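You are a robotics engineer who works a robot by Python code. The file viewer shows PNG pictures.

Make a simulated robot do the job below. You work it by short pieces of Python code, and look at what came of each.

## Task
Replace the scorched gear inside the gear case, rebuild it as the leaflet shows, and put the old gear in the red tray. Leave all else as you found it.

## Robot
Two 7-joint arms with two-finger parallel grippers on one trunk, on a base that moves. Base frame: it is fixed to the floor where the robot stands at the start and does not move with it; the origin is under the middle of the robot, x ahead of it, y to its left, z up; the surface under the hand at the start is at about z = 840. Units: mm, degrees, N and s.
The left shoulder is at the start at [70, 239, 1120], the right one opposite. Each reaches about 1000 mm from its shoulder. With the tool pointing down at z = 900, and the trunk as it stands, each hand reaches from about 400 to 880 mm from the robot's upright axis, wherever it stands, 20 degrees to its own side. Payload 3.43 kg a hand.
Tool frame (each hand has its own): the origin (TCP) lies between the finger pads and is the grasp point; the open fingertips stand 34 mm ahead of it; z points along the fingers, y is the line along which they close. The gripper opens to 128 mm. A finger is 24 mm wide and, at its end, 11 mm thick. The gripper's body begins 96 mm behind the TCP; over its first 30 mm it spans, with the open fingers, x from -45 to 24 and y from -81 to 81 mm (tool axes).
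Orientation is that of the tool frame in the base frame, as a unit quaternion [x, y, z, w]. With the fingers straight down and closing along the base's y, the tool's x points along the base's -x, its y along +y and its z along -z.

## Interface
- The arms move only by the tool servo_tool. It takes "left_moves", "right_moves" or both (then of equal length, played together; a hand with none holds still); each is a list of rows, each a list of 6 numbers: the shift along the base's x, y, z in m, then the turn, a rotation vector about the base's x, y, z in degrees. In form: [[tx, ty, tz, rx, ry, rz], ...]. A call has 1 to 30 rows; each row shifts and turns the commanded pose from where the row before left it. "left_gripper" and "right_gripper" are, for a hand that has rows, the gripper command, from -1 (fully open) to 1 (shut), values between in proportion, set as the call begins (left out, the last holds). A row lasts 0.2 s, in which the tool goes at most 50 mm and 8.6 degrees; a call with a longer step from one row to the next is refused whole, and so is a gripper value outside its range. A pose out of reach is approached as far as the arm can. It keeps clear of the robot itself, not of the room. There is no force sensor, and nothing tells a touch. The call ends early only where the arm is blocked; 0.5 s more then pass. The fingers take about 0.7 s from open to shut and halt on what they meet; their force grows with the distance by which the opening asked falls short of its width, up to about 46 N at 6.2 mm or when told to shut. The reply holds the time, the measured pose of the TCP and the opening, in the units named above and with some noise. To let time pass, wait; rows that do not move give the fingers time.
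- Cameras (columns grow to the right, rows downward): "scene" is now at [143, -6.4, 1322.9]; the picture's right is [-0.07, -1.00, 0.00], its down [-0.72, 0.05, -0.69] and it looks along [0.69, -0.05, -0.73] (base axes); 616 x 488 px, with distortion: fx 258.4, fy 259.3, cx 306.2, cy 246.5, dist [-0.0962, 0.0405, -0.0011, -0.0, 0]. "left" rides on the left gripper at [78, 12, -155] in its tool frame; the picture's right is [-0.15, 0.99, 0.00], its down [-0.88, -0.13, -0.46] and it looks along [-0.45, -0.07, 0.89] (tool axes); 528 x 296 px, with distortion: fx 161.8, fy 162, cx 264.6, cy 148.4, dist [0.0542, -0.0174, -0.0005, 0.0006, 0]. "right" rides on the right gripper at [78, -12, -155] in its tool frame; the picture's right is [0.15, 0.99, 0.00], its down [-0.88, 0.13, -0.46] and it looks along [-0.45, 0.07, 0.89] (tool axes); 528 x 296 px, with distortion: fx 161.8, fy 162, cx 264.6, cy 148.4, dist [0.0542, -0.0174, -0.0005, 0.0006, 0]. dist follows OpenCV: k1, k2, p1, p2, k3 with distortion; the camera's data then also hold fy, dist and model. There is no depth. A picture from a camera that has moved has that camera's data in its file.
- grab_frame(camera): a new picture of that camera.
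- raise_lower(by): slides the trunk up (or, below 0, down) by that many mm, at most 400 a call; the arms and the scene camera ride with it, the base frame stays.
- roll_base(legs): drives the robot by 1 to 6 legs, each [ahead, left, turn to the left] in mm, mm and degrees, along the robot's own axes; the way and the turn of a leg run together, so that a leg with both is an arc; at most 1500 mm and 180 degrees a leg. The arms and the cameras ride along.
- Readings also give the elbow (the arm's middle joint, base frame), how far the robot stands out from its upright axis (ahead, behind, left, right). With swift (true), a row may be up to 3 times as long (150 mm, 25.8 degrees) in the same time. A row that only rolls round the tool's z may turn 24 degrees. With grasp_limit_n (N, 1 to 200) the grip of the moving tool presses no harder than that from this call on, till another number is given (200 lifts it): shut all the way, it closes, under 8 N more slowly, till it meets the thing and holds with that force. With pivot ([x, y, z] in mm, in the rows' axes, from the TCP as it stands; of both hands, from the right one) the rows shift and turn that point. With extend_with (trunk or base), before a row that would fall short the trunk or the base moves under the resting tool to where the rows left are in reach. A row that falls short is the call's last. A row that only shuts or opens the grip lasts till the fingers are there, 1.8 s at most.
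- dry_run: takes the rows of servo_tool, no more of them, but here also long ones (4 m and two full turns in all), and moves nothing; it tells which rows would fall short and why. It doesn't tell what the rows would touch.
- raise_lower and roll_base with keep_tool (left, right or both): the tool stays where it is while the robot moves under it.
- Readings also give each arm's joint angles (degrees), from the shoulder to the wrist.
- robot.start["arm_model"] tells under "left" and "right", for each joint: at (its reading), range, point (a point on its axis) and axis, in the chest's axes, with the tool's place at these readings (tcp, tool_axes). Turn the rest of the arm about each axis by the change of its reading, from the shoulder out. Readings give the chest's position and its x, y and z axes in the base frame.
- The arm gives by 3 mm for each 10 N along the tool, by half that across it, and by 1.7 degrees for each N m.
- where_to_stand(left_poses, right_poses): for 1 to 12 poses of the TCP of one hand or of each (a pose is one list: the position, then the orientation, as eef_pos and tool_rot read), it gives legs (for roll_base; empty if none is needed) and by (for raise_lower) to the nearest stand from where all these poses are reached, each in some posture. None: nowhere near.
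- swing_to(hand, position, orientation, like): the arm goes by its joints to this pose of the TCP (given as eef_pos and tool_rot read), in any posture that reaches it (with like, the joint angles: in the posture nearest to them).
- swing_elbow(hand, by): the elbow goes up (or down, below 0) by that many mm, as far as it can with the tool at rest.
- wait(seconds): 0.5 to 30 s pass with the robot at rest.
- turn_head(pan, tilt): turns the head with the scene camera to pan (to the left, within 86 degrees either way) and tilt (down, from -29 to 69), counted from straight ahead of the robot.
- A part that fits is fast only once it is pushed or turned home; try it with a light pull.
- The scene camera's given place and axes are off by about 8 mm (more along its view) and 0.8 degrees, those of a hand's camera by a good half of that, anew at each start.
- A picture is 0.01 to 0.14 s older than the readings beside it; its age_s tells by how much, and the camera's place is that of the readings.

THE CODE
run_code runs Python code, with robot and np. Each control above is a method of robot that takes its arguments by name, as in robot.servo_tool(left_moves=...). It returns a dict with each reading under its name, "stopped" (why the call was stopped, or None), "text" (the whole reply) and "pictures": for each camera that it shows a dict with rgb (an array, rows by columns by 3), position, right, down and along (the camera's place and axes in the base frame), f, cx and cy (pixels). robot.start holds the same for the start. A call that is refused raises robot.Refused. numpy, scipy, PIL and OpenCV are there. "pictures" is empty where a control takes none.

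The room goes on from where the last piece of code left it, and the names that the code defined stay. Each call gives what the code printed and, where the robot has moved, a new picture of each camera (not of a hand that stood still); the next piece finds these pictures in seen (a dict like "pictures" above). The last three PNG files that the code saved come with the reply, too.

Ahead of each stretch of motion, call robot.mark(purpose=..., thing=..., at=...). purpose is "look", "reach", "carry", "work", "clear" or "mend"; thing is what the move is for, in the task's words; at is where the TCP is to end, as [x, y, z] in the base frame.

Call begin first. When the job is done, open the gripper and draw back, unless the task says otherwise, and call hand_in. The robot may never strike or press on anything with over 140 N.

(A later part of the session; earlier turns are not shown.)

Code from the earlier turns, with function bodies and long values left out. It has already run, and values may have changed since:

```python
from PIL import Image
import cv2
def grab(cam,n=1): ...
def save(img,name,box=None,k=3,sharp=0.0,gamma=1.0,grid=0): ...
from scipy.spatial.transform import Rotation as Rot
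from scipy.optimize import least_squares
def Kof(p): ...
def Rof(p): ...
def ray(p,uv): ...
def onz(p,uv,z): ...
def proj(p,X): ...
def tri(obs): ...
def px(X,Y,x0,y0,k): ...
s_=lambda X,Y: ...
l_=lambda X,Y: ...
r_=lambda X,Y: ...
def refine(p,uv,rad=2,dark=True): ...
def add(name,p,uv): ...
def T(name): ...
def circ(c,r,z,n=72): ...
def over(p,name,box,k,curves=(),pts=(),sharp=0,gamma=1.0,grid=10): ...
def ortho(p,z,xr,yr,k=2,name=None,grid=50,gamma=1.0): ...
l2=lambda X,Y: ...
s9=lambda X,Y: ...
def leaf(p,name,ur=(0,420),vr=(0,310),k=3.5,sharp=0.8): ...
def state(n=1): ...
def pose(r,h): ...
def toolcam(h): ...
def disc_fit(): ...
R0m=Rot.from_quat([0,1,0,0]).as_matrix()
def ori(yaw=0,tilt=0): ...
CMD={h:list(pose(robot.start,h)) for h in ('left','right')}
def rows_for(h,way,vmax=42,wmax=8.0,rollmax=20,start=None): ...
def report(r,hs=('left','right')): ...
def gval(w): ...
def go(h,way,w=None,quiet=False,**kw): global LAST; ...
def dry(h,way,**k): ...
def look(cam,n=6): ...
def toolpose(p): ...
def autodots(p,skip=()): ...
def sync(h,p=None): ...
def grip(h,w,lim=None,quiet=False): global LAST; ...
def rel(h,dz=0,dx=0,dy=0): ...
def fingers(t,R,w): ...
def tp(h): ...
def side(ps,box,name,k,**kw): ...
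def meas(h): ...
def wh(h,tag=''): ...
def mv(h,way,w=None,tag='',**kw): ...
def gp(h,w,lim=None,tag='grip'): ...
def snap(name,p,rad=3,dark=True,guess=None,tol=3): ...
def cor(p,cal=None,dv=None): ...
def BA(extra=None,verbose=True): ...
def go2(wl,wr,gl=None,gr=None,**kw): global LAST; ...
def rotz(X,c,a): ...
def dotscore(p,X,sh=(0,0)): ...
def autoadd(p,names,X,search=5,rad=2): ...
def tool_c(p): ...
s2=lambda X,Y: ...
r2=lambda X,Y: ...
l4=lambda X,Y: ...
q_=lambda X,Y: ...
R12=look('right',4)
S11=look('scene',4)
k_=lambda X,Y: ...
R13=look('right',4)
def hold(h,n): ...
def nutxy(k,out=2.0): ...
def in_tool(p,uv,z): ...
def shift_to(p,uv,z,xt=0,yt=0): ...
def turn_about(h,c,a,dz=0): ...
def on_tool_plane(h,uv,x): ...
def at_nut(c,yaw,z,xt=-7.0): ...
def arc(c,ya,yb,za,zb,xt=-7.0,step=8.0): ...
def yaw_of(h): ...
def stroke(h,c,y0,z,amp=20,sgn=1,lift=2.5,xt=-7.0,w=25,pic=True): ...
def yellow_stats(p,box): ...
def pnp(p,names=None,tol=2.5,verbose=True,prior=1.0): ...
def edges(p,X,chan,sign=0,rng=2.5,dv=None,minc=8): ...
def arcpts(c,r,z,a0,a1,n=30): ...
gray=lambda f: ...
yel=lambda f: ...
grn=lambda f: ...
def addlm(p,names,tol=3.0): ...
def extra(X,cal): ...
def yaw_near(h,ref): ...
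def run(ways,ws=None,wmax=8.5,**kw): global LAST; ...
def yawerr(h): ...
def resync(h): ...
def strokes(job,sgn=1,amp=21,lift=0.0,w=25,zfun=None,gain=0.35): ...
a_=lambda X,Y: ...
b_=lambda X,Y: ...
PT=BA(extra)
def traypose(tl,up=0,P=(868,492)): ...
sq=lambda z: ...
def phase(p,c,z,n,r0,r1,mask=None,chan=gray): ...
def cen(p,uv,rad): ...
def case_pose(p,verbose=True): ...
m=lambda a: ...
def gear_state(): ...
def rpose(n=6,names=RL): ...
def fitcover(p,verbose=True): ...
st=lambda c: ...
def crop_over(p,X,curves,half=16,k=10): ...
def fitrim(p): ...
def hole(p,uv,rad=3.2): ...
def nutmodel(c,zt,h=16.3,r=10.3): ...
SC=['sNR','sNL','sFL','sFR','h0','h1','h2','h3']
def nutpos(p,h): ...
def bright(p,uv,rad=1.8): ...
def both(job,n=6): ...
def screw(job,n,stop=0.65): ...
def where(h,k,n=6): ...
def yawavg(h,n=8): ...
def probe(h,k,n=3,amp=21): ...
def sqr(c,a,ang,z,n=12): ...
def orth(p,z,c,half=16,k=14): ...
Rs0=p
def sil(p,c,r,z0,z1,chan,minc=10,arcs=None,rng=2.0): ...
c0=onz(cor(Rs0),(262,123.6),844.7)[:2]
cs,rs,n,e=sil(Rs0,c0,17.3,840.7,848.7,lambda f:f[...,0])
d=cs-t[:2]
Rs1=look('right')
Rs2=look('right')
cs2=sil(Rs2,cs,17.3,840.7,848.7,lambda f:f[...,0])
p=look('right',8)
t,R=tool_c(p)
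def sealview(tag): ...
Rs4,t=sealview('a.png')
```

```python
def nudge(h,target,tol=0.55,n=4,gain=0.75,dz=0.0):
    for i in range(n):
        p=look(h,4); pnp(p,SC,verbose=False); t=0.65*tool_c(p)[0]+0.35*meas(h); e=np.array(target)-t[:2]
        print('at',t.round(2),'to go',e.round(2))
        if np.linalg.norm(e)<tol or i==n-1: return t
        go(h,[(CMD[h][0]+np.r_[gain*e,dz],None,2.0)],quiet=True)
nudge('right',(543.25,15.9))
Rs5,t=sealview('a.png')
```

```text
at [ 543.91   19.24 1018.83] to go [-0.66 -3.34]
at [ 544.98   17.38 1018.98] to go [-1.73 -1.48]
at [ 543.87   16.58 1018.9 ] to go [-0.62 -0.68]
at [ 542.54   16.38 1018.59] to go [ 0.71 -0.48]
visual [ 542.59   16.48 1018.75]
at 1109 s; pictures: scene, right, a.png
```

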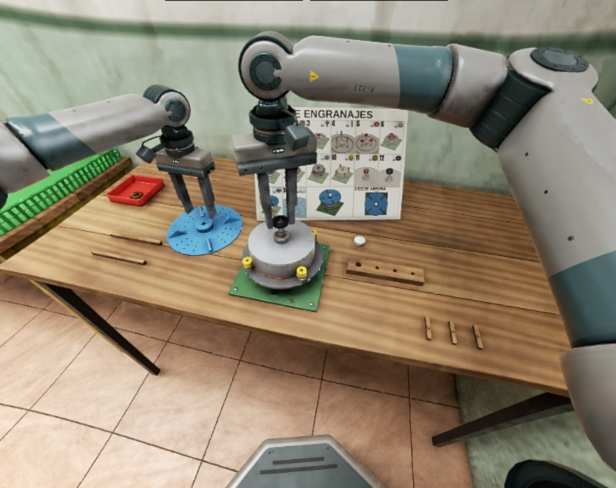

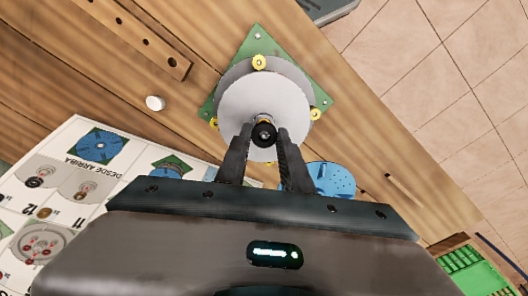

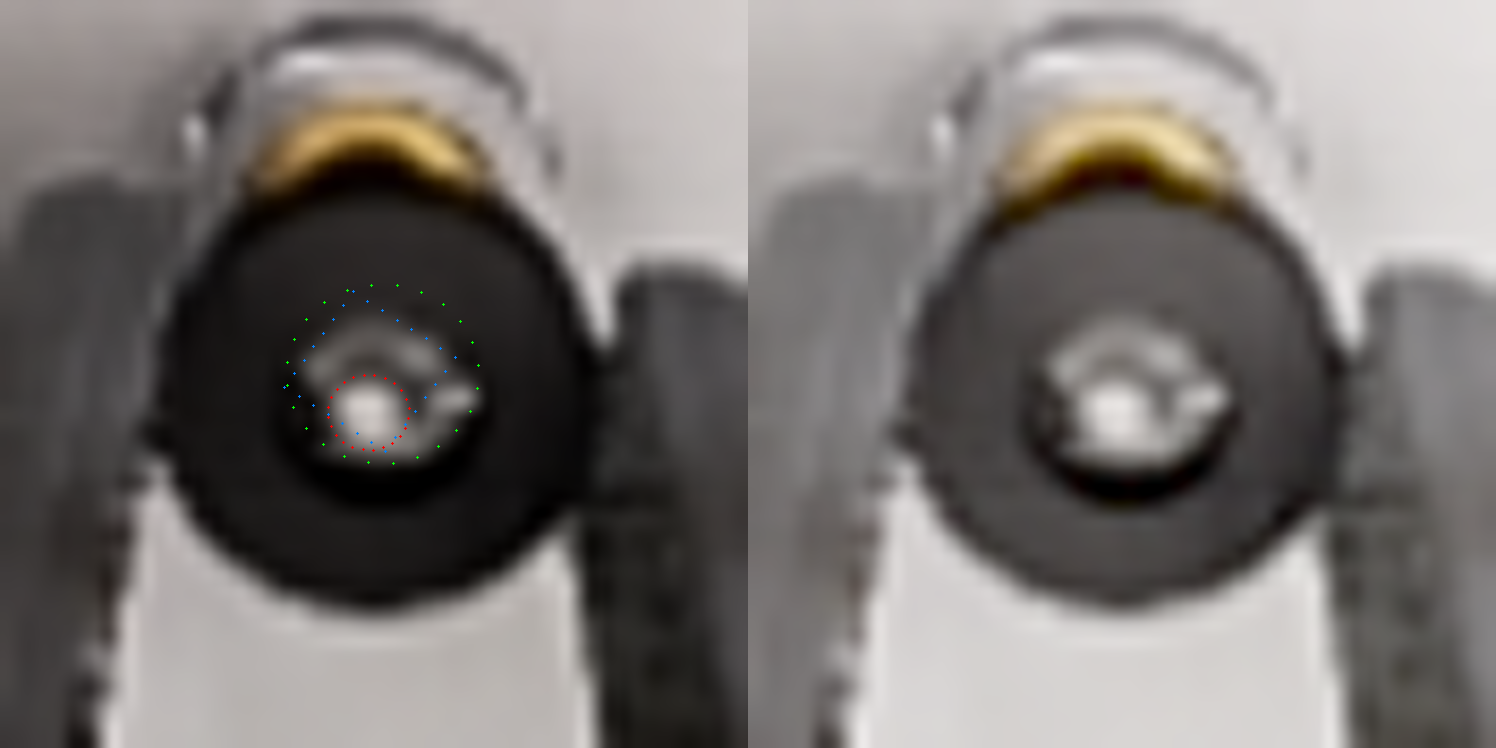

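```python
def lower(h,z,d=(0,0),step=2.4,tol=1.7):
    t0=meas(h); c=CMD[h][0].copy(); dz=z-t0[2]
    way=[(c+[d[0],d[1],-0.5],None,2)] if np.linalg.norm(d)>0 else []
    t=mv(h,way+[(c+[d[0],d[1],dz],None,step)]); t=(t+meas(h))/2
    return t[2]-z<tol,t
ok,t=lower('right',1012.5,(0.6,-0.6))
if ok: ok,t=lower('right',1000.0,step=4)
if ok: ok,t=lower('right',993.0)
print(ok,t)
Rs6,t=sealview('a.png')
```

```text
right [ 543.    15.1 1012.2] err [ 1.5  3.9 -1.5] rot [-0.1  0.1 -0.1] open 32.6 J [104, 15, -88, 100, -76, 93, -109] t 1110.4 
 right [542.4  14.6 998.9] err [ 0.8  3.4 -2.5] rot [-0.1  0.1 -0.1] open 32.6 J [103, 15, -89, 100, -77, 92, -109] t 1111.5 
 right [542.4  14.5 999.2] err [0.9 3.4 3.7] rot [ 0.1 -0.2 -0.2] open 32.6 J [103, 15, -89, 101, -77, 92, -109] t 1112.3 
False [542.4   14.55 999.24]
visual [542.13  14.39 999.93]
at 1112 s; pictures: scene, right, a.png
```

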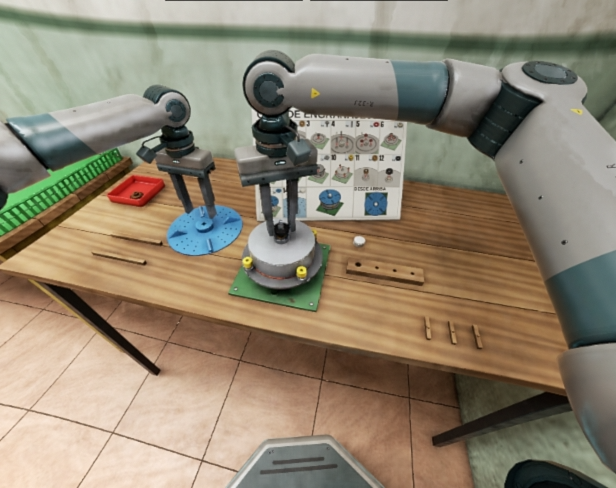

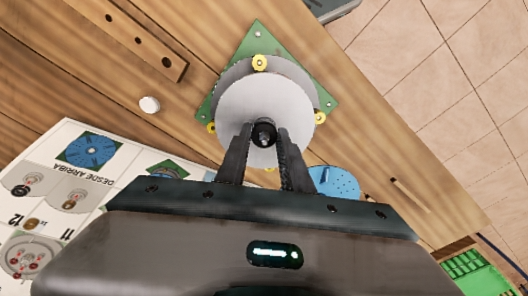

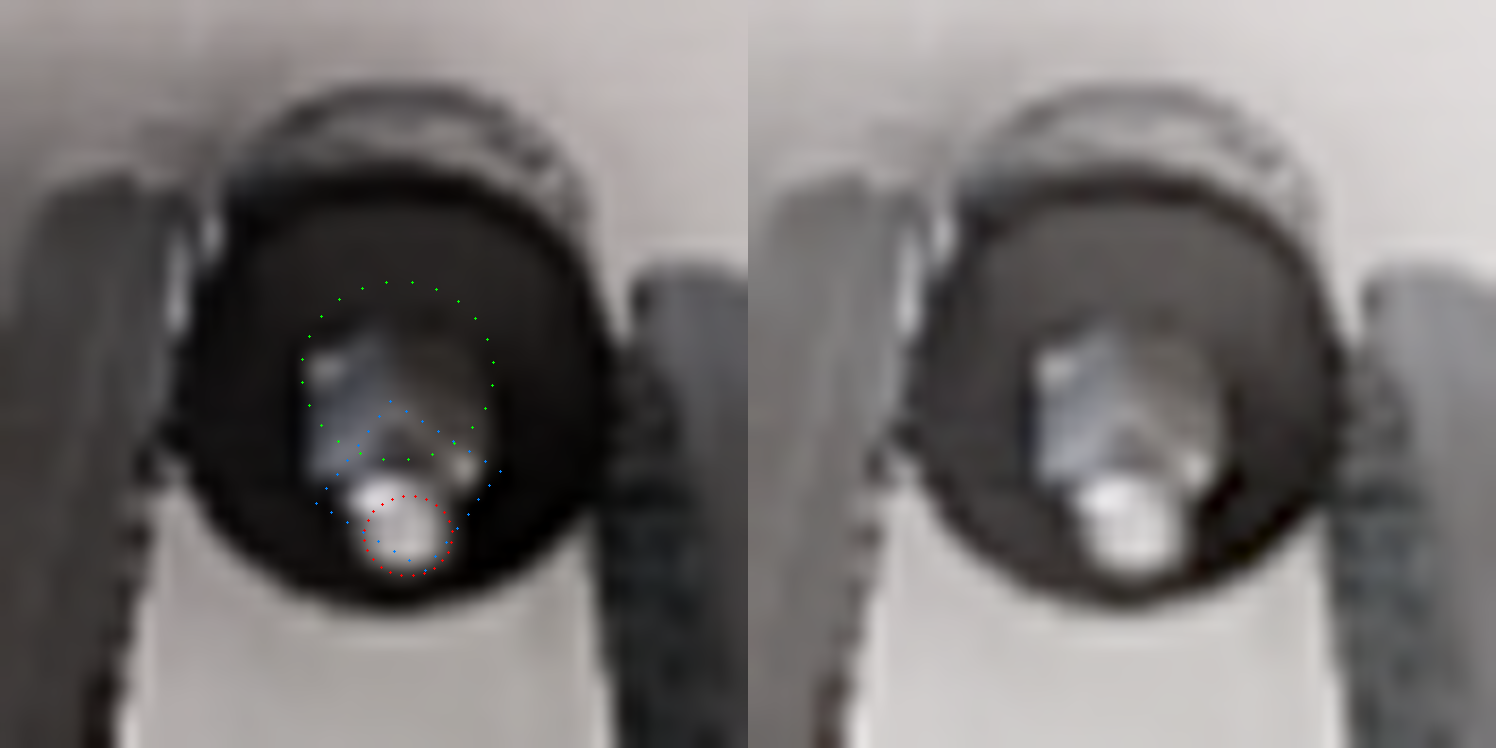

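```python
c=CMD['right'][0].copy()
for d in [(0.7,0.7),(1.3,1.3),(1.9,0.9),(0.9,1.9)]:
    t=mv('right',[(c+[d[0],d[1],5.0],None,5.0),(c+[d[0],d[1],3.2],None,2.4)]); t=(t+meas('right'))/2
    if t[2]<998.0: break
Rs7,t=sealview('a.png')
```

```text
right [543.9  15.7 999.6] err [1.6 3.8 0.9] rot [-0.   0.1 -0.1] open 32.6 J [103, 15, -89, 100, -77, 92, -109] t 1113.1 
 right [ 543.6   15.5 1000.2] err [0.8 3.  1.4] rot [-0.   0.1 -0.2] open 32.6 J [103, 15, -89, 100, -77, 92, -109] t 1113.7 
 right [543.8  15.8 999.3] err [0.4 3.8 0.6] rot [ 0.1  0.1 -0.1] open 32.6 J [103, 15, -89, 100, -77, 92, -109] t 1114.3 
 right [543.8  15.9 999.2] err [1.3 2.8 0.5] rot [-0.2 -0.  -0.2] open 32.6 J [103, 15, -89, 100, -77, 92, -109] t 1115.0 
visual [543.91  15.7  999.98]
at 1115 s; pictures: scene, a.png
```

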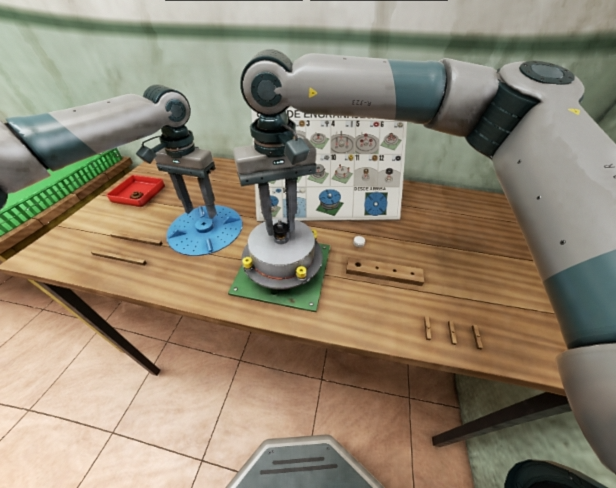

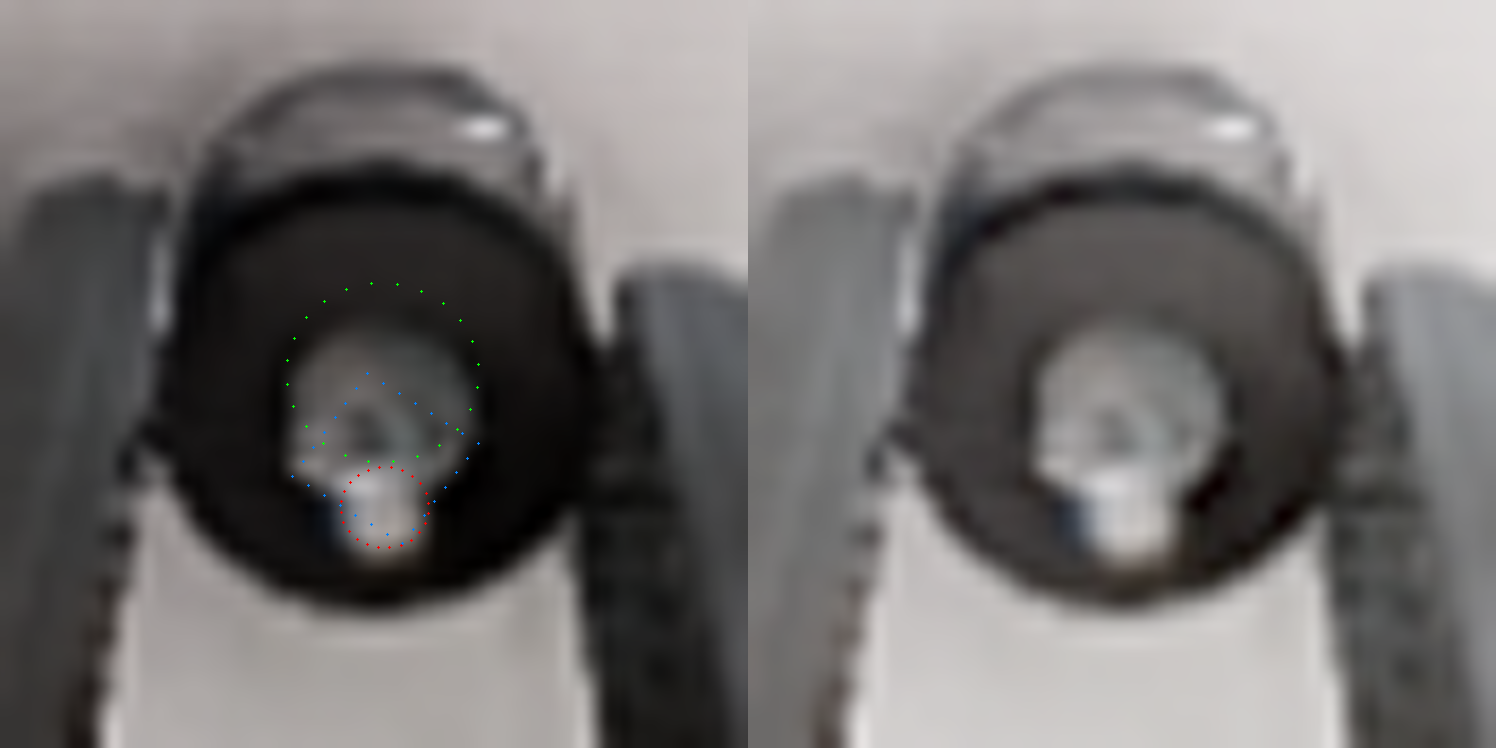

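```python
c=CMD['right'][0].copy()
t=mv('right',[(c+[0,0,4.5],None,4.5),(c+[-0.4,-0.5,4.5],None,4),(c+[-0.4,-0.5,4.4],None,4),(c+[-0.4,-0.5,-1],None,1.9)])
Rs8,t=sealview('a.png')
```

```text
right [543.1  16.6 999.7] err [1.  4.  1.9] rot [ 0.   0.  -0.2] open 32.6 J [103, 15, -89, 100, -77, 92, -109] t 1116.3 
visual [ 543.01   16.37 1000.21]
at 1116 s; pictures: scene, a.png
```

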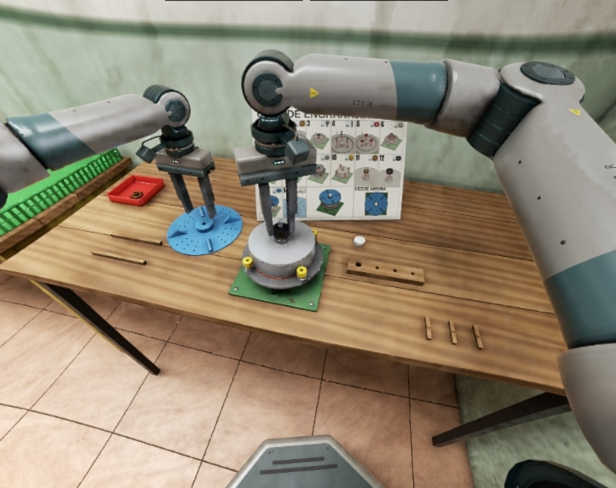

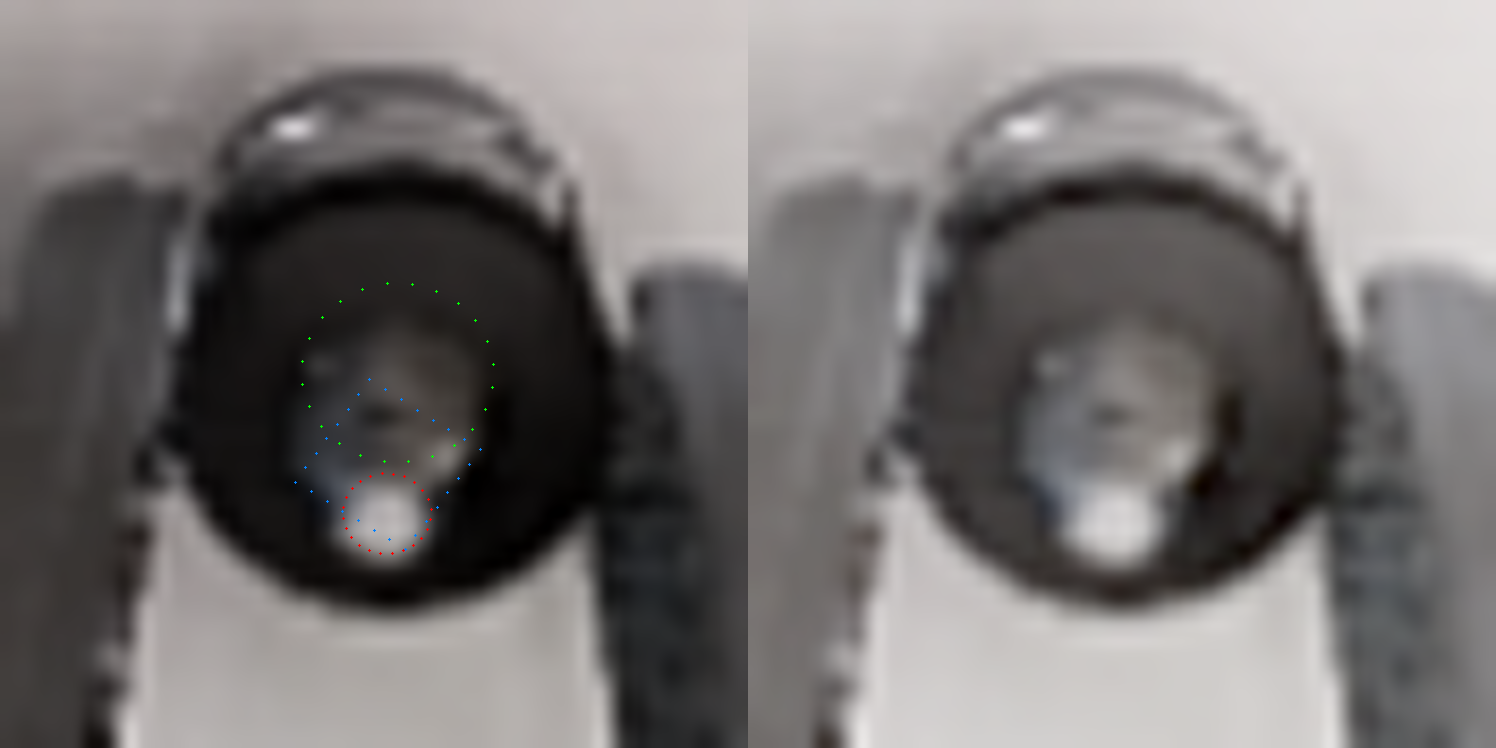

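```python
c=CMD['right'][0].copy(); R0_=ori(15); piv=c+np.array([0,0,-35.3])
def tipped(vec,th,dz=0,d=(0,0)):
    """lower the side 'vec' (world xy) by th degrees about the seal's underside"""
    v=np.r_[vec,0]/np.linalg.norm(vec); Q=Rot.from_rotvec(np.cross([0,0,1],v)*np.radians(th)).as_matrix()
    return (piv+Q@(c-piv)+[d[0],d[1],dz],Q@R0_)
yt=np.array([-0.26,0.97])
t=mv('right',[tipped(yt,1.5,1.0),tipped(yt,3.0,0.5,-0.3*yt),tipped(yt,3.0,0,-0.7*yt)])
Rs9,t=sealview('a.png')
```

```text
right [544.1  16.7 996.7] err [ 2.3  3.  -1. ] rot [ 0.1  0.1 -0.2] open 32.6 J [104, 13, -90, 100, -78, 94, -108] t 1117.4 
visual [543.7   16.85 996.83]
at 1117 s; pictures: scene, right, a.png
```

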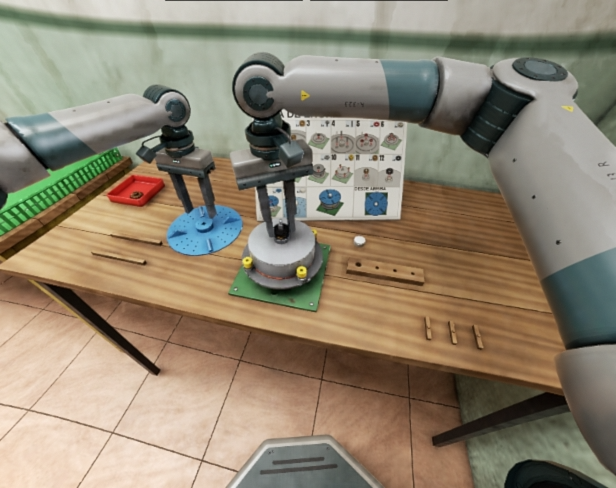

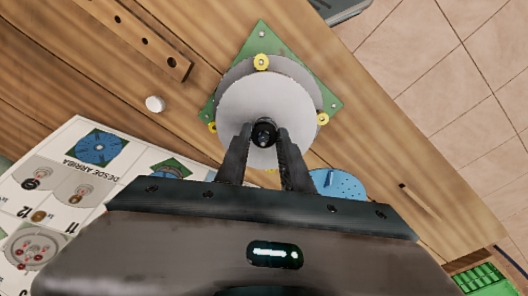

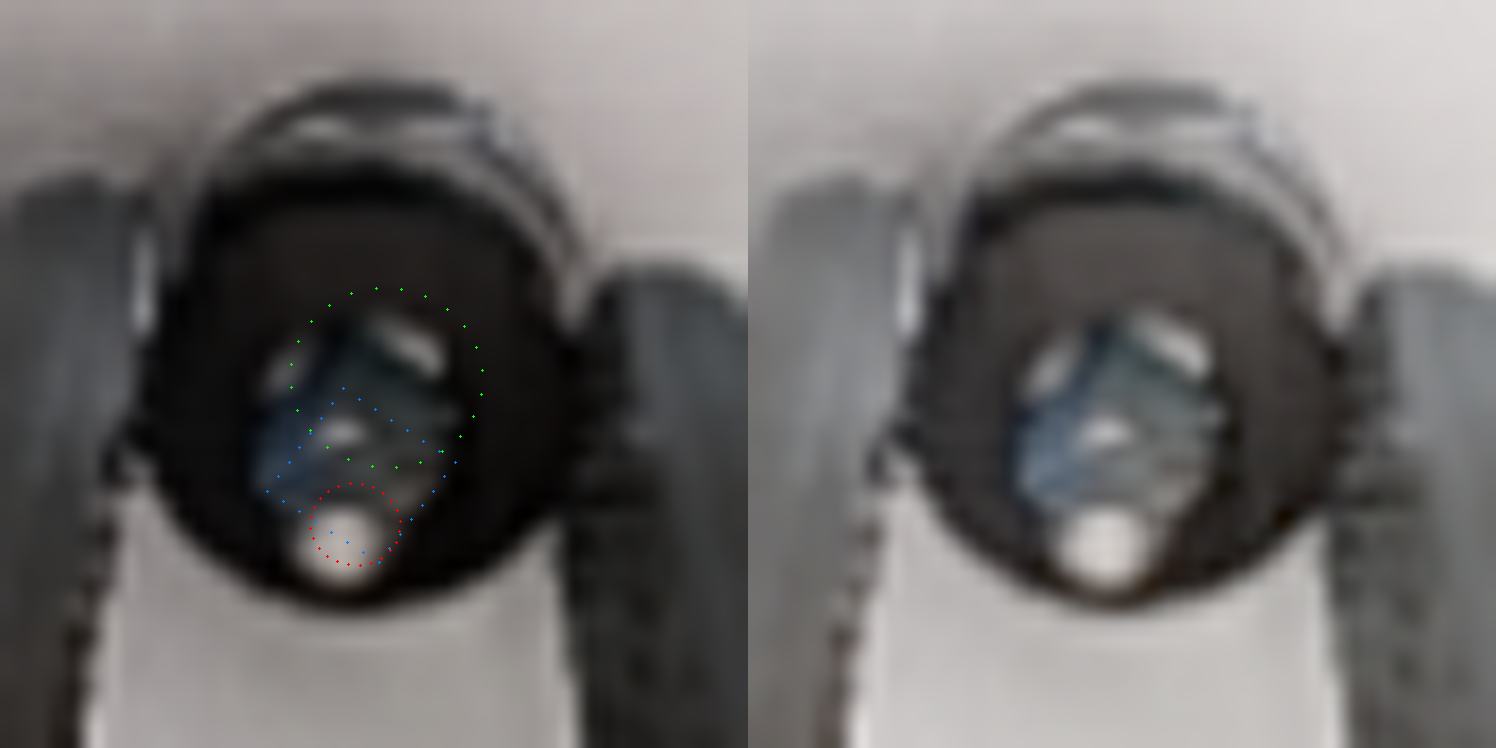

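```python
robot.mark(purpose='work',thing='seal',at=[543.3,15.7,987])
w0=tipped(yt,0,-1.0,-0.5*yt); w1=tipped(yt,0,-7,-0.5*yt)
t=mv('right',[tipped(yt,1.5,-0.5,-0.6*yt),w0,(w1[0],w1[1],3.0)])
zs=[]
t=mv('right',[(rel('right',-4),None,2)]); 
t=mv('right',[(rel('right',-5),None,2)]); 
Rs10,t=sealview('a.png')
s=look('scene',8); side([s,S11],(262,210,302,255),'b.png',16,sharp=0.4)
```

```text
right [544.   15.4 989.5] err [ 1.8  3.3 -1.3] rot [ 0.  -0.1 -0.2] open 32.6 J [102, 15, -89, 101, -78, 92, -109] t 1118.5 
 right [543.9  15.8 987.3] err [1.7 3.7 0.6] rot [ 0.  -0.1 -0.2] open 32.6 J [102, 15, -89, 101, -78, 92, -109] t 1119.1 
 right [543.8  15.8 987.3] err [1.7 3.7 5.6] rot [ 0.  -0.1 -0.2] open 32.6 J [102, 15, -90, 101, -78, 91, -109] t 1119.9 
visual [543.67  15.6  987.03]
at 1120 s; pictures: scene, right, a.png, b.png
```

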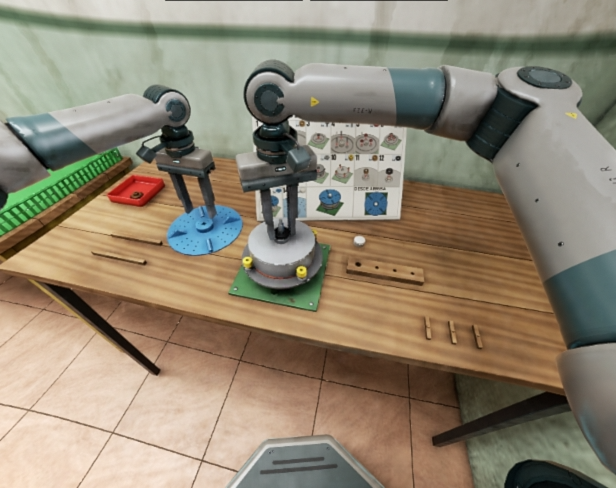

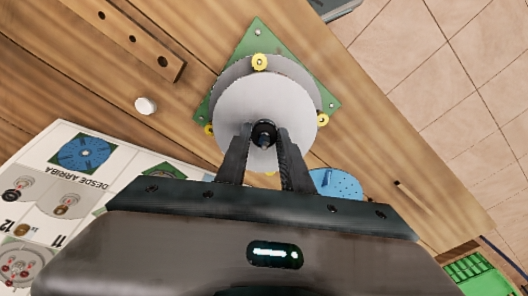

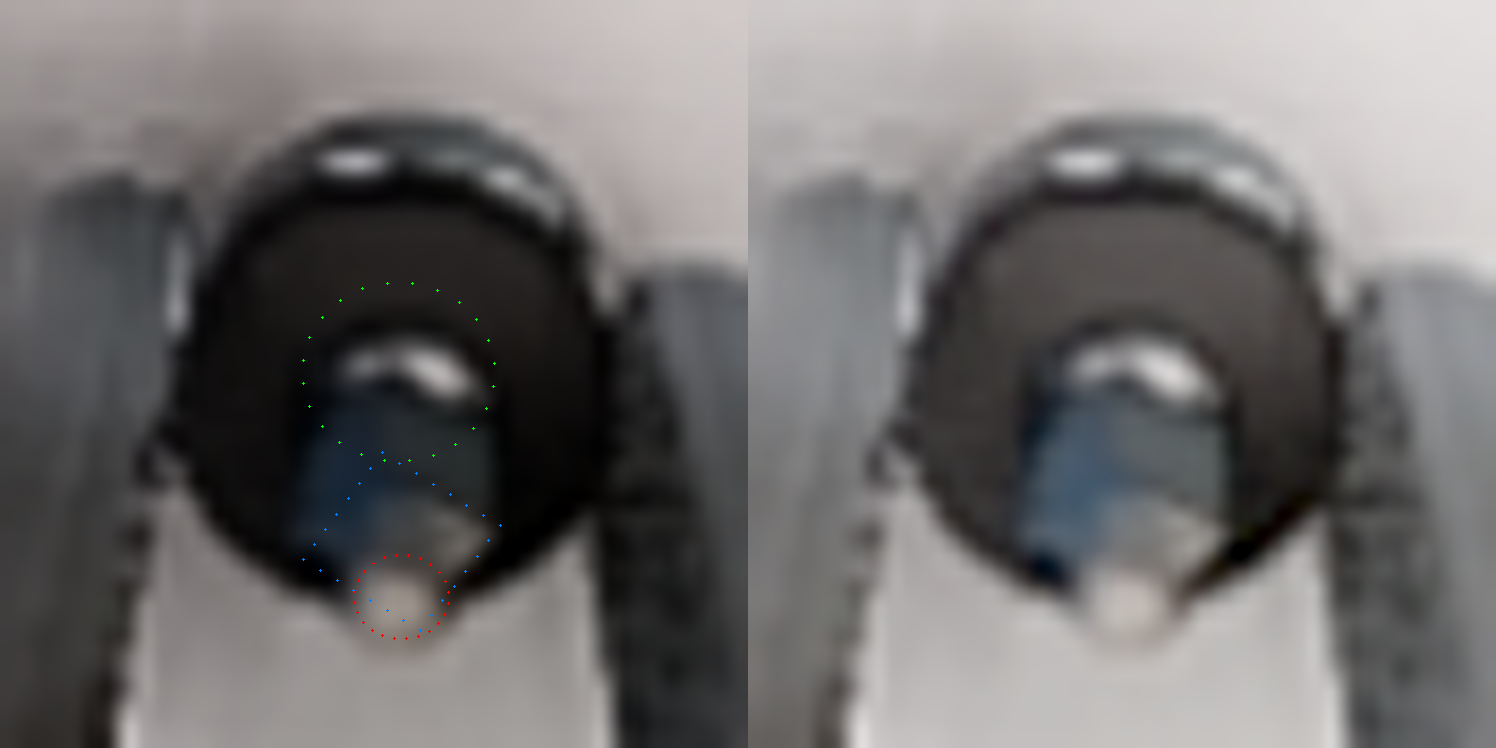

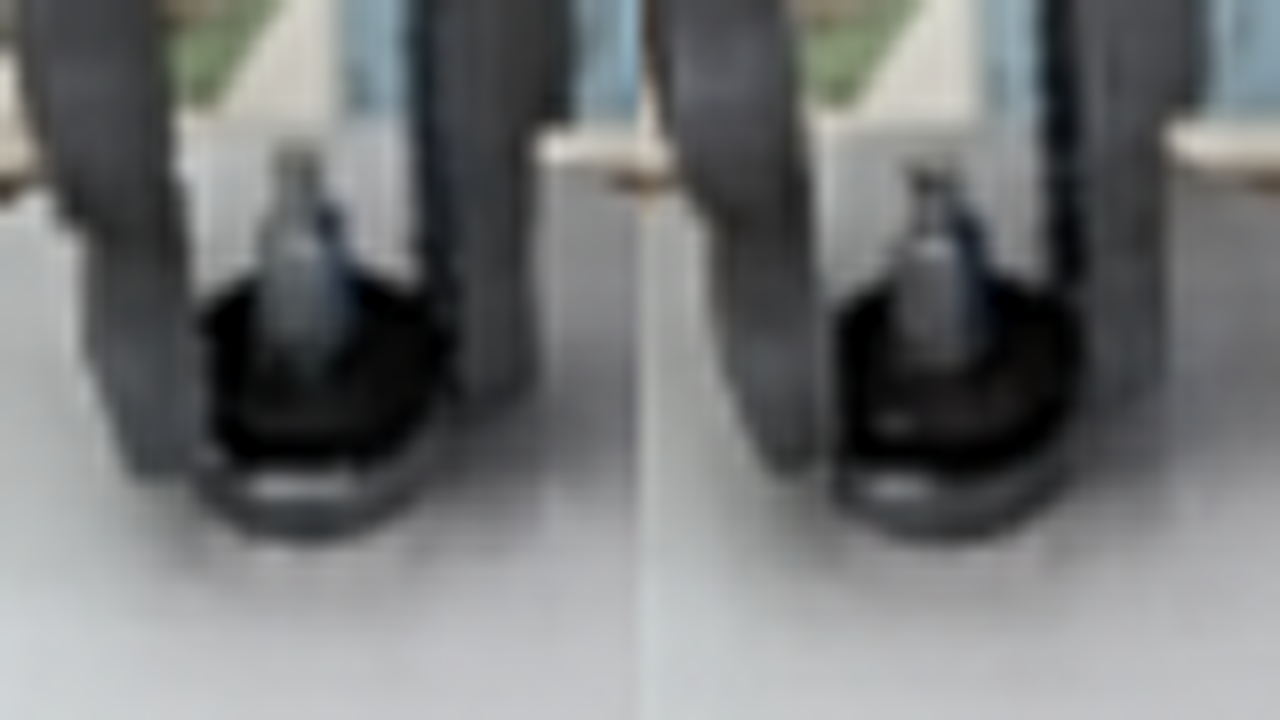

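```python
z0=meas('right')[2]
t=mv('right',[(rel('right',9.3),None,3.2)]); print('rise',t[2]-z0)
Rs11,t=sealview('a.png')
```

```text
right [544.   14.9 989.6] err [ 1.8  2.8 -1.4] rot [ 0.  -0.1 -0.2] open 32.6 J [103, 15, -90, 101, -78, 91, -109] t 1121.1 
rise 2.314579679592498
visual [543.55  14.92 988.97]
at 1121 s; pictures: scene, a.png
```

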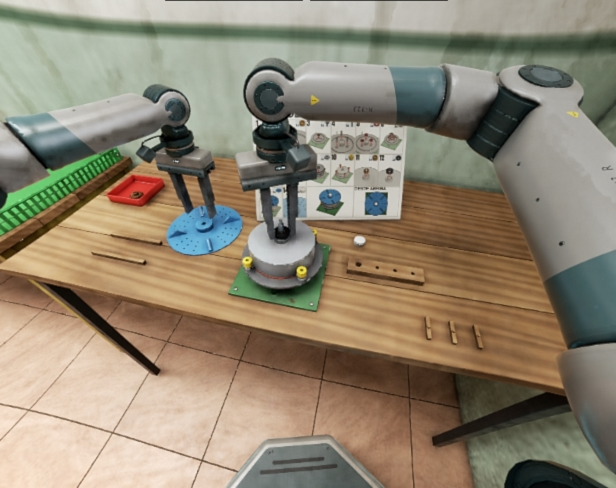

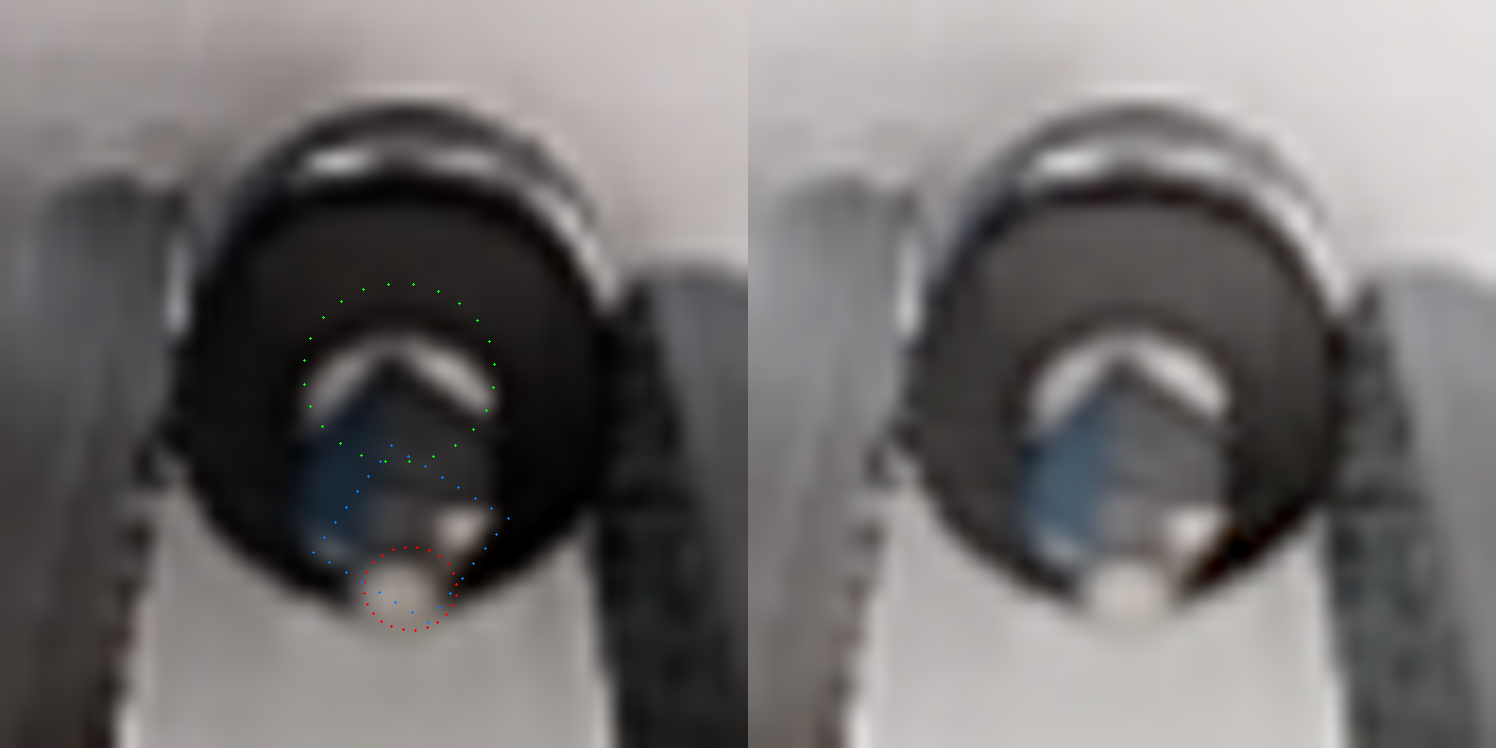

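```python
c=CMD['right'][0].copy()
t=mv('right',[(c+[0,0,6],None,3),(c+[-0.2,0.3,-2],None,4),(c+[-0.2,0.3,-14],None,3)])
Rs12=look('right',6)
t=mv('right',[(c+[-0.2,0.3,-3.0],None,5.5)])
robot.mark(purpose='clear',thing='seal',at=[543.5,15.5,1035])
gp('right',46)
Rs13=look('right',6)
side([Rs12,Rs13,Rs10,R12],(242,112,286,156),'a.png',9,gamma=0.6)
```

```text
right [543.5  14.6 988.6] err [ 1.5  2.2 11.6] rot [ 0.1 -0.2 -0.2] open 32.6 J [102, 15, -90, 101, -78, 91, -109] t 1123.1 
 right [543.5  14.7 988.6] err [1.6 2.3 0.6] rot [ 0.  -0.2 -0.3] open 32.6 J [102, 15, -90, 101, -78, 91, -109] t 1123.8 
grip right [543.2  15.6 986.4] err [ 1.3  3.2 -1.7] rot [-0.1 -0.1 -0.2] open 45.8 J [102, 15, -90, 101, -78, 91, -108] t 1124.4
at 1124 s; pictures: scene, right, a.png
```

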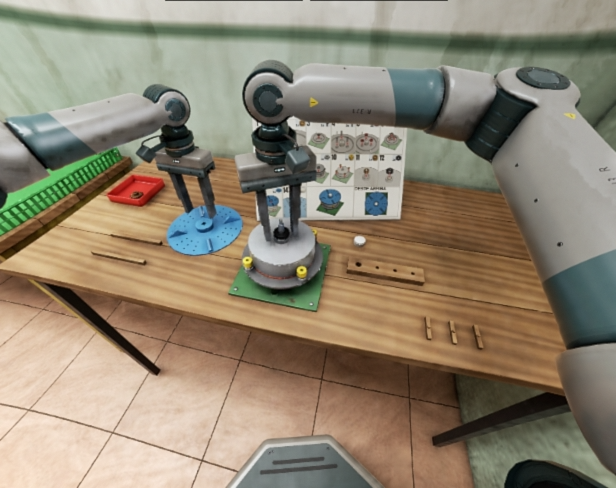

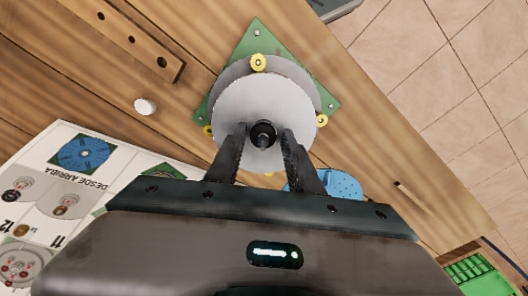

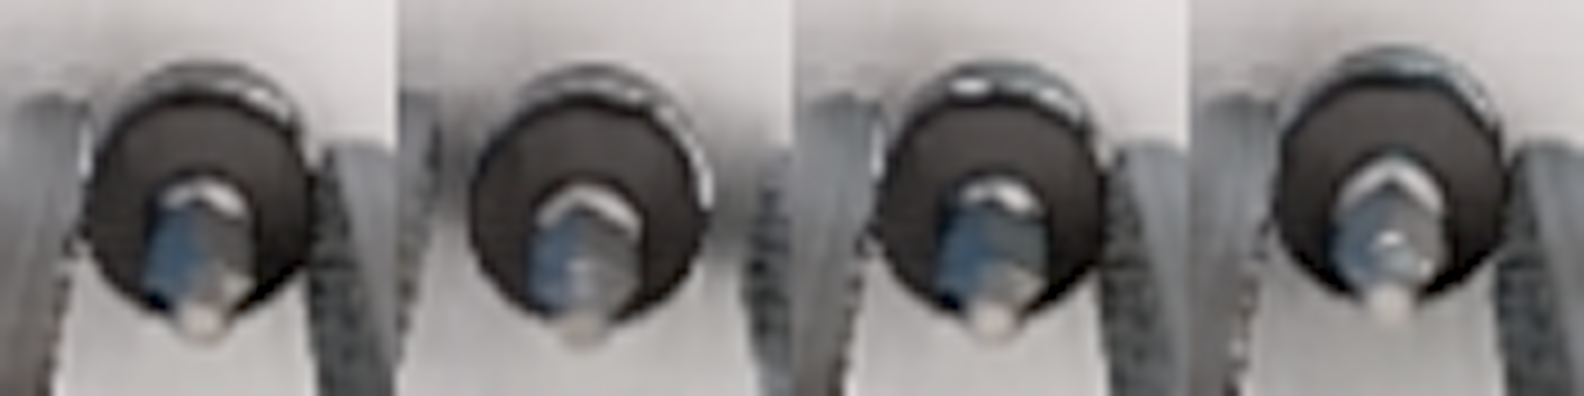

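```python
E=np.array([v for k,v in PT.items() if k[:3]=='dot']); c0=E[:,:2].mean(0)
def dotmodel(c,th,z,radii=(60,75,90),da=15.0):
    return np.array([[c[0]+r*np.cos(np.radians(th+90*k+a)),c[1]+r*np.sin(np.radians(th+90*k+a)),z] for k in range(4) for a in(-da,0,da) for r in radii])
def fitpts(E,th0):
    def f(v):
        M=dotmodel(v[:2],v[2],0,(v[3],v[4],v[5]),v[6])[:,:2]; D=E[:,None,:2]-M[None]; j=np.argmin((D**2).sum(2),1); return D[np.arange(len(E)),j].ravel()
    o=least_squares(f,[543,16,th0,60,75,90,15]); return o.x,np.abs(o.fun).max()
print(fitpts(E,-16)); E2=np.array([v for k,v in PT.items() if k[0]=='e' and k[1] in 'nlfr' and k[2].isdigit()]); print(fitpts(E2,-23))
DM=fitpts(E,-16)[0]
def fitdisc(p,c,th,z,freez=False,verbose=True):
    v=np.array([c[0],c[1],th,z],float)
    for it in range(3):
        M=dotmodel(v[:2],v[2],v[3],DM[3:6],DM[6]); uv=proj(cor(p),M); I=[];U=[]
        for i,u in enumerate(uv):
            if not(5<u[0]<522 and 5<u[1]<290): continue
            x,y=int(round(u[0])),int(round(u[1])); w=p['f32'][y-3:y+4,x-3:x+4]; ring=np.r_[w[0],w[-1],w[:,0],w[:,-1]]
            if (ring[:,2]-ring[:,0]).min()<25: continue
            u2=refine(p,refine(p,u,2,True),2,True)
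            if np.linalg.norm(u2-u)<2.2 and w[...,1].min()<np.median(w[...,1])-15: I.append(i);U.append(u2)
        U=np.array(U)
        f=lambda q:(proj(cor(p),dotmodel(q[:2],q[2],q[3] if freez else z,DM[3:6],DM[6])[I])-U).ravel()
        o=least_squares(f,v,loss='soft_l1',f_scale=0.3); v=o.x
    if verbose: print('disc',v,len(I),'res',np.median(np.abs(o.fun)).round(2))
    return v
Ld0=look('left',8); pnp(Ld0,['sNL','sFL']); print(tool_c(Ld0)[0])
c=onz(cor(Ld0),(266.5,127),861)[:2]; print(c)
v=fitdisc(Ld0,c,-22,844.7); v2=fitdisc(Ld0,c,-22,844.7,True)
over(Ld0,'a.png',(185,30,350,190),6,[dotmodel(v[:2],v[2],844.7,DM[3:6],DM[6]),sqr(v[:2],10,v[2],861,10)],[])
```

```text
(array([543.5 ,  16.08, -15.94,  59.8 ,  74.79,  89.76,  17.99]), np.float64(0.44740564862252086))
(array([543.63,  14.82, -25.03,  59.7 ,  74.56,  89.59,  17.91]), np.float64(0.42804637084213937))
['sFL'] dv [-0.3   0.39 -0.36  0.05  0.02  0.03] res 0.10904118645186145
[704.19 233.2  925.95]
[699.63 236.4 ]
disc [701.25 234.88 -25.05 844.7 ] 34 res 0.37
disc [701.83 234.61 -25.03 841.63] 34 res 0.08
at 1124 s; pictures: a.png
```

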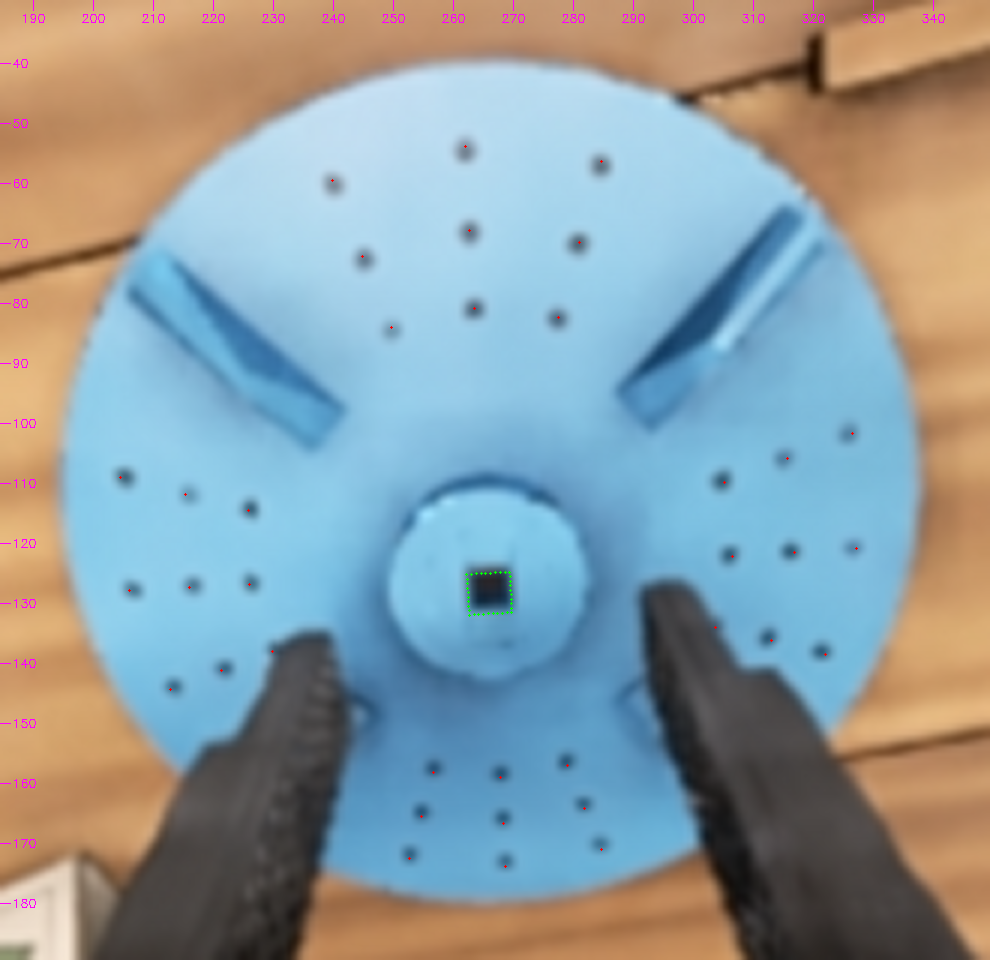

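```python
resync('right'); resync('left')
mv('right',[((543.3,15.6,1034),None,30)])
Rp=look('right',10); pnp(Rp,SC)
robot.mark(purpose='reach',thing='blue disc',at=[701.8,234.6,881])
d=v2[:2]-tool_c(Ld0)[0][:2]
run({'right':[((590,-110,1010),None),((618,-180,945),None),((620.6,-184.4,905),None,16)],
     'left':[(np.r_[CMD['left'][0][:2]+d,900],None,10),(np.r_[CMD['left'][0][:2]+d,881.2],None,6)]},{'right':42})
wh('left'); wh('right')
Ld1=look('left',8); pnp(Ld1,['sNL','sFL']); t,R=tool_c(Ld1); v=fitdisc(Ld1,v2[:2],v2[2],842,True); print(t,R.T@(v[[0,1,3]]-t))
Image.fromarray(crop_over(Rp,np.r_[543.3,15.7,975],[circ((543.3,15.7),3,990,24),sqr((543.3,15.7),9.6,-10.7,982,8),sqr((543.3,15.7),9.6,-10.7,963.5,8),circ((543.3,15.7),16.7,958,48)],half=20,k=22)).save('a.png')
```

```text
right [ 542.5   14.9 1035.6] err [-0.8 -0.7  1.6] rot [-0.1 -0.1 -0.2] open 45.8 J [106, 15, -88, 99, -74, 94, -110] t 1125.4 
['sNR', 'sNL', 'sFL', 'sFR', 'h0', 'h1', 'h2'] dv [-0.68 -0.43  0.27  0.06  0.   -0.03] res 1.2238518909900904
 left [702.2 237.2 880.9] err [-0.   2.1 -0.3] rot [0.  0.2 0.1] open 62.2 J [90, 35, -91, 81, 90, -89, 26] t 1128.6 
 right [ 619.7 -183.8  905.4] err [-0.9  0.6  0.4] rot [-0.1 -0.1 -0.2] open 41.6 J [94, 37, -93, 100, -87, 89, -132] t 1128.6 
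['sFL'] dv [-1.67  0.23 -0.38  0.09 -0.03  0.07] res 0.19574655261891394
disc [701.76 234.99 -25.14 841.76] 32 res 0.08
[700.51 236.4  881.09] [-1.82 -0.93 39.32]
at 1129 s; pictures: scene, right, left, a.png
```

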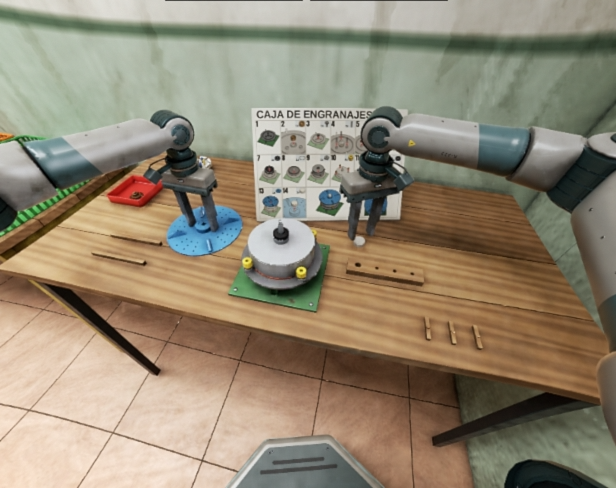

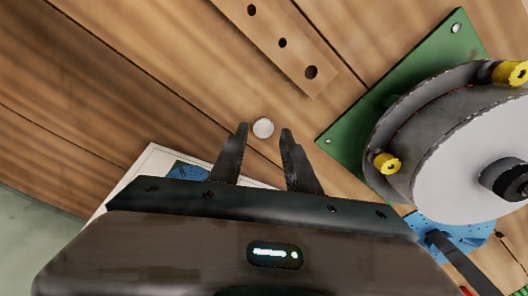

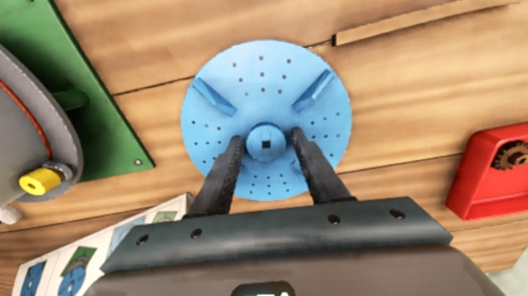

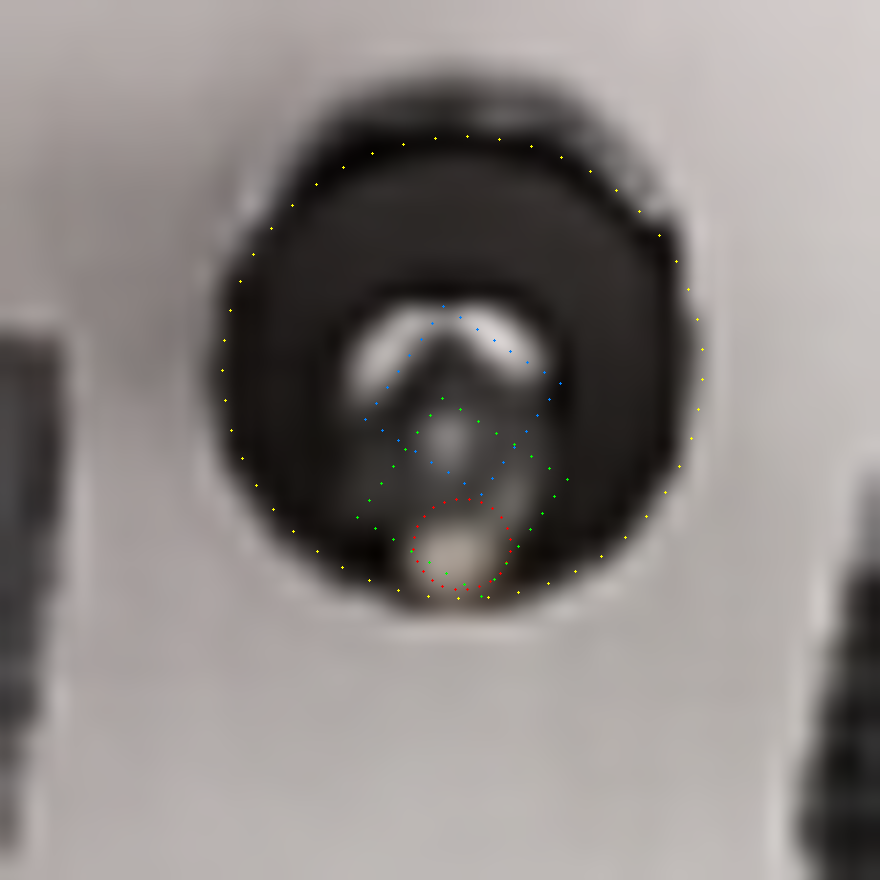

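```python
gp('left',0)
def disc_in_tool(p,g=None):
    """disc pose in the tool frame: x,y,angle to the hand's yaw,z"""
    t,R=tool_c(p); yaw=np.degrees(np.arctan2((R@R0m.T)[1,0],(R@R0m.T)[0,0]))
    g=g if g is not None else DT
    X=t+R@np.array([g[0],g[1],g[3]]); v=fitdisc(p,X[:2],yaw+g[2],X[2],True,verbose=False)
    q=R.T@(v[[0,1,3]]-t); return np.array([q[0],q[1],v[2]-yaw,q[2]]),v
Ld2=look('left',8); DT=np.array([-1.8,0,-5.1,39.3]); DT,v=disc_in_tool(Ld2); print(DT,v)
robot.mark(purpose='carry',thing='blue disc',at=[544,15.3,1003])
resync('left')
yawD=-10.7-DT[2]; RD=ori(yawD); AX=np.array([544.0,15.3]); tD=AX-(RD@np.array([DT[0],DT[1],0]))[:2]; print(yawD,tD)
mv('left',[(rel('left',40),None),((670,232,1010),ori(-17)),((630,190,1052),ori(-13)),((555,40,1052),ori(yawD)),(np.r_[tD,1050],None,14),(np.r_[tD,1039],None,6)])
Ld3=look('left',8); pnp(Ld3,SC); DT,v=disc_in_tool(Ld3); print(DT,v)
s=look('scene',6); save(s,'a.png',(215,160,350,300),8)
```

```text
grip left [702.4 236.8 881. ] err [ 0.2  1.7 -0.2] rot [ 0.   0.1 -0. ] open 47.0 J [90, 35, -91, 81, 90, -89, 26] t 1129.6 
[-1.59  0.11 -5.01 39.21] [704.13 235.37 -25.09 842.41]
-5.688711565548456 [542.41  15.35]
 left [ 542.6   17.1 1036.9] err [ 0.2  1.7 -2.1] rot [ 0.2 -0.   0.1] open 47.0 J [106, 19, -87, 102, 106, -95, 78] t 1133.5 
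['h0', 'h1', 'h2', 'h3'] dv [ 0.12  0.38  0.39 -0.02 -0.03  0.02] res 2.048703436779448
[-1.65  0.15 -5.05 39.21] [544.69  16.8  -10.7  998.1 ]
at 1133 s; pictures: scene, left, a.png
```

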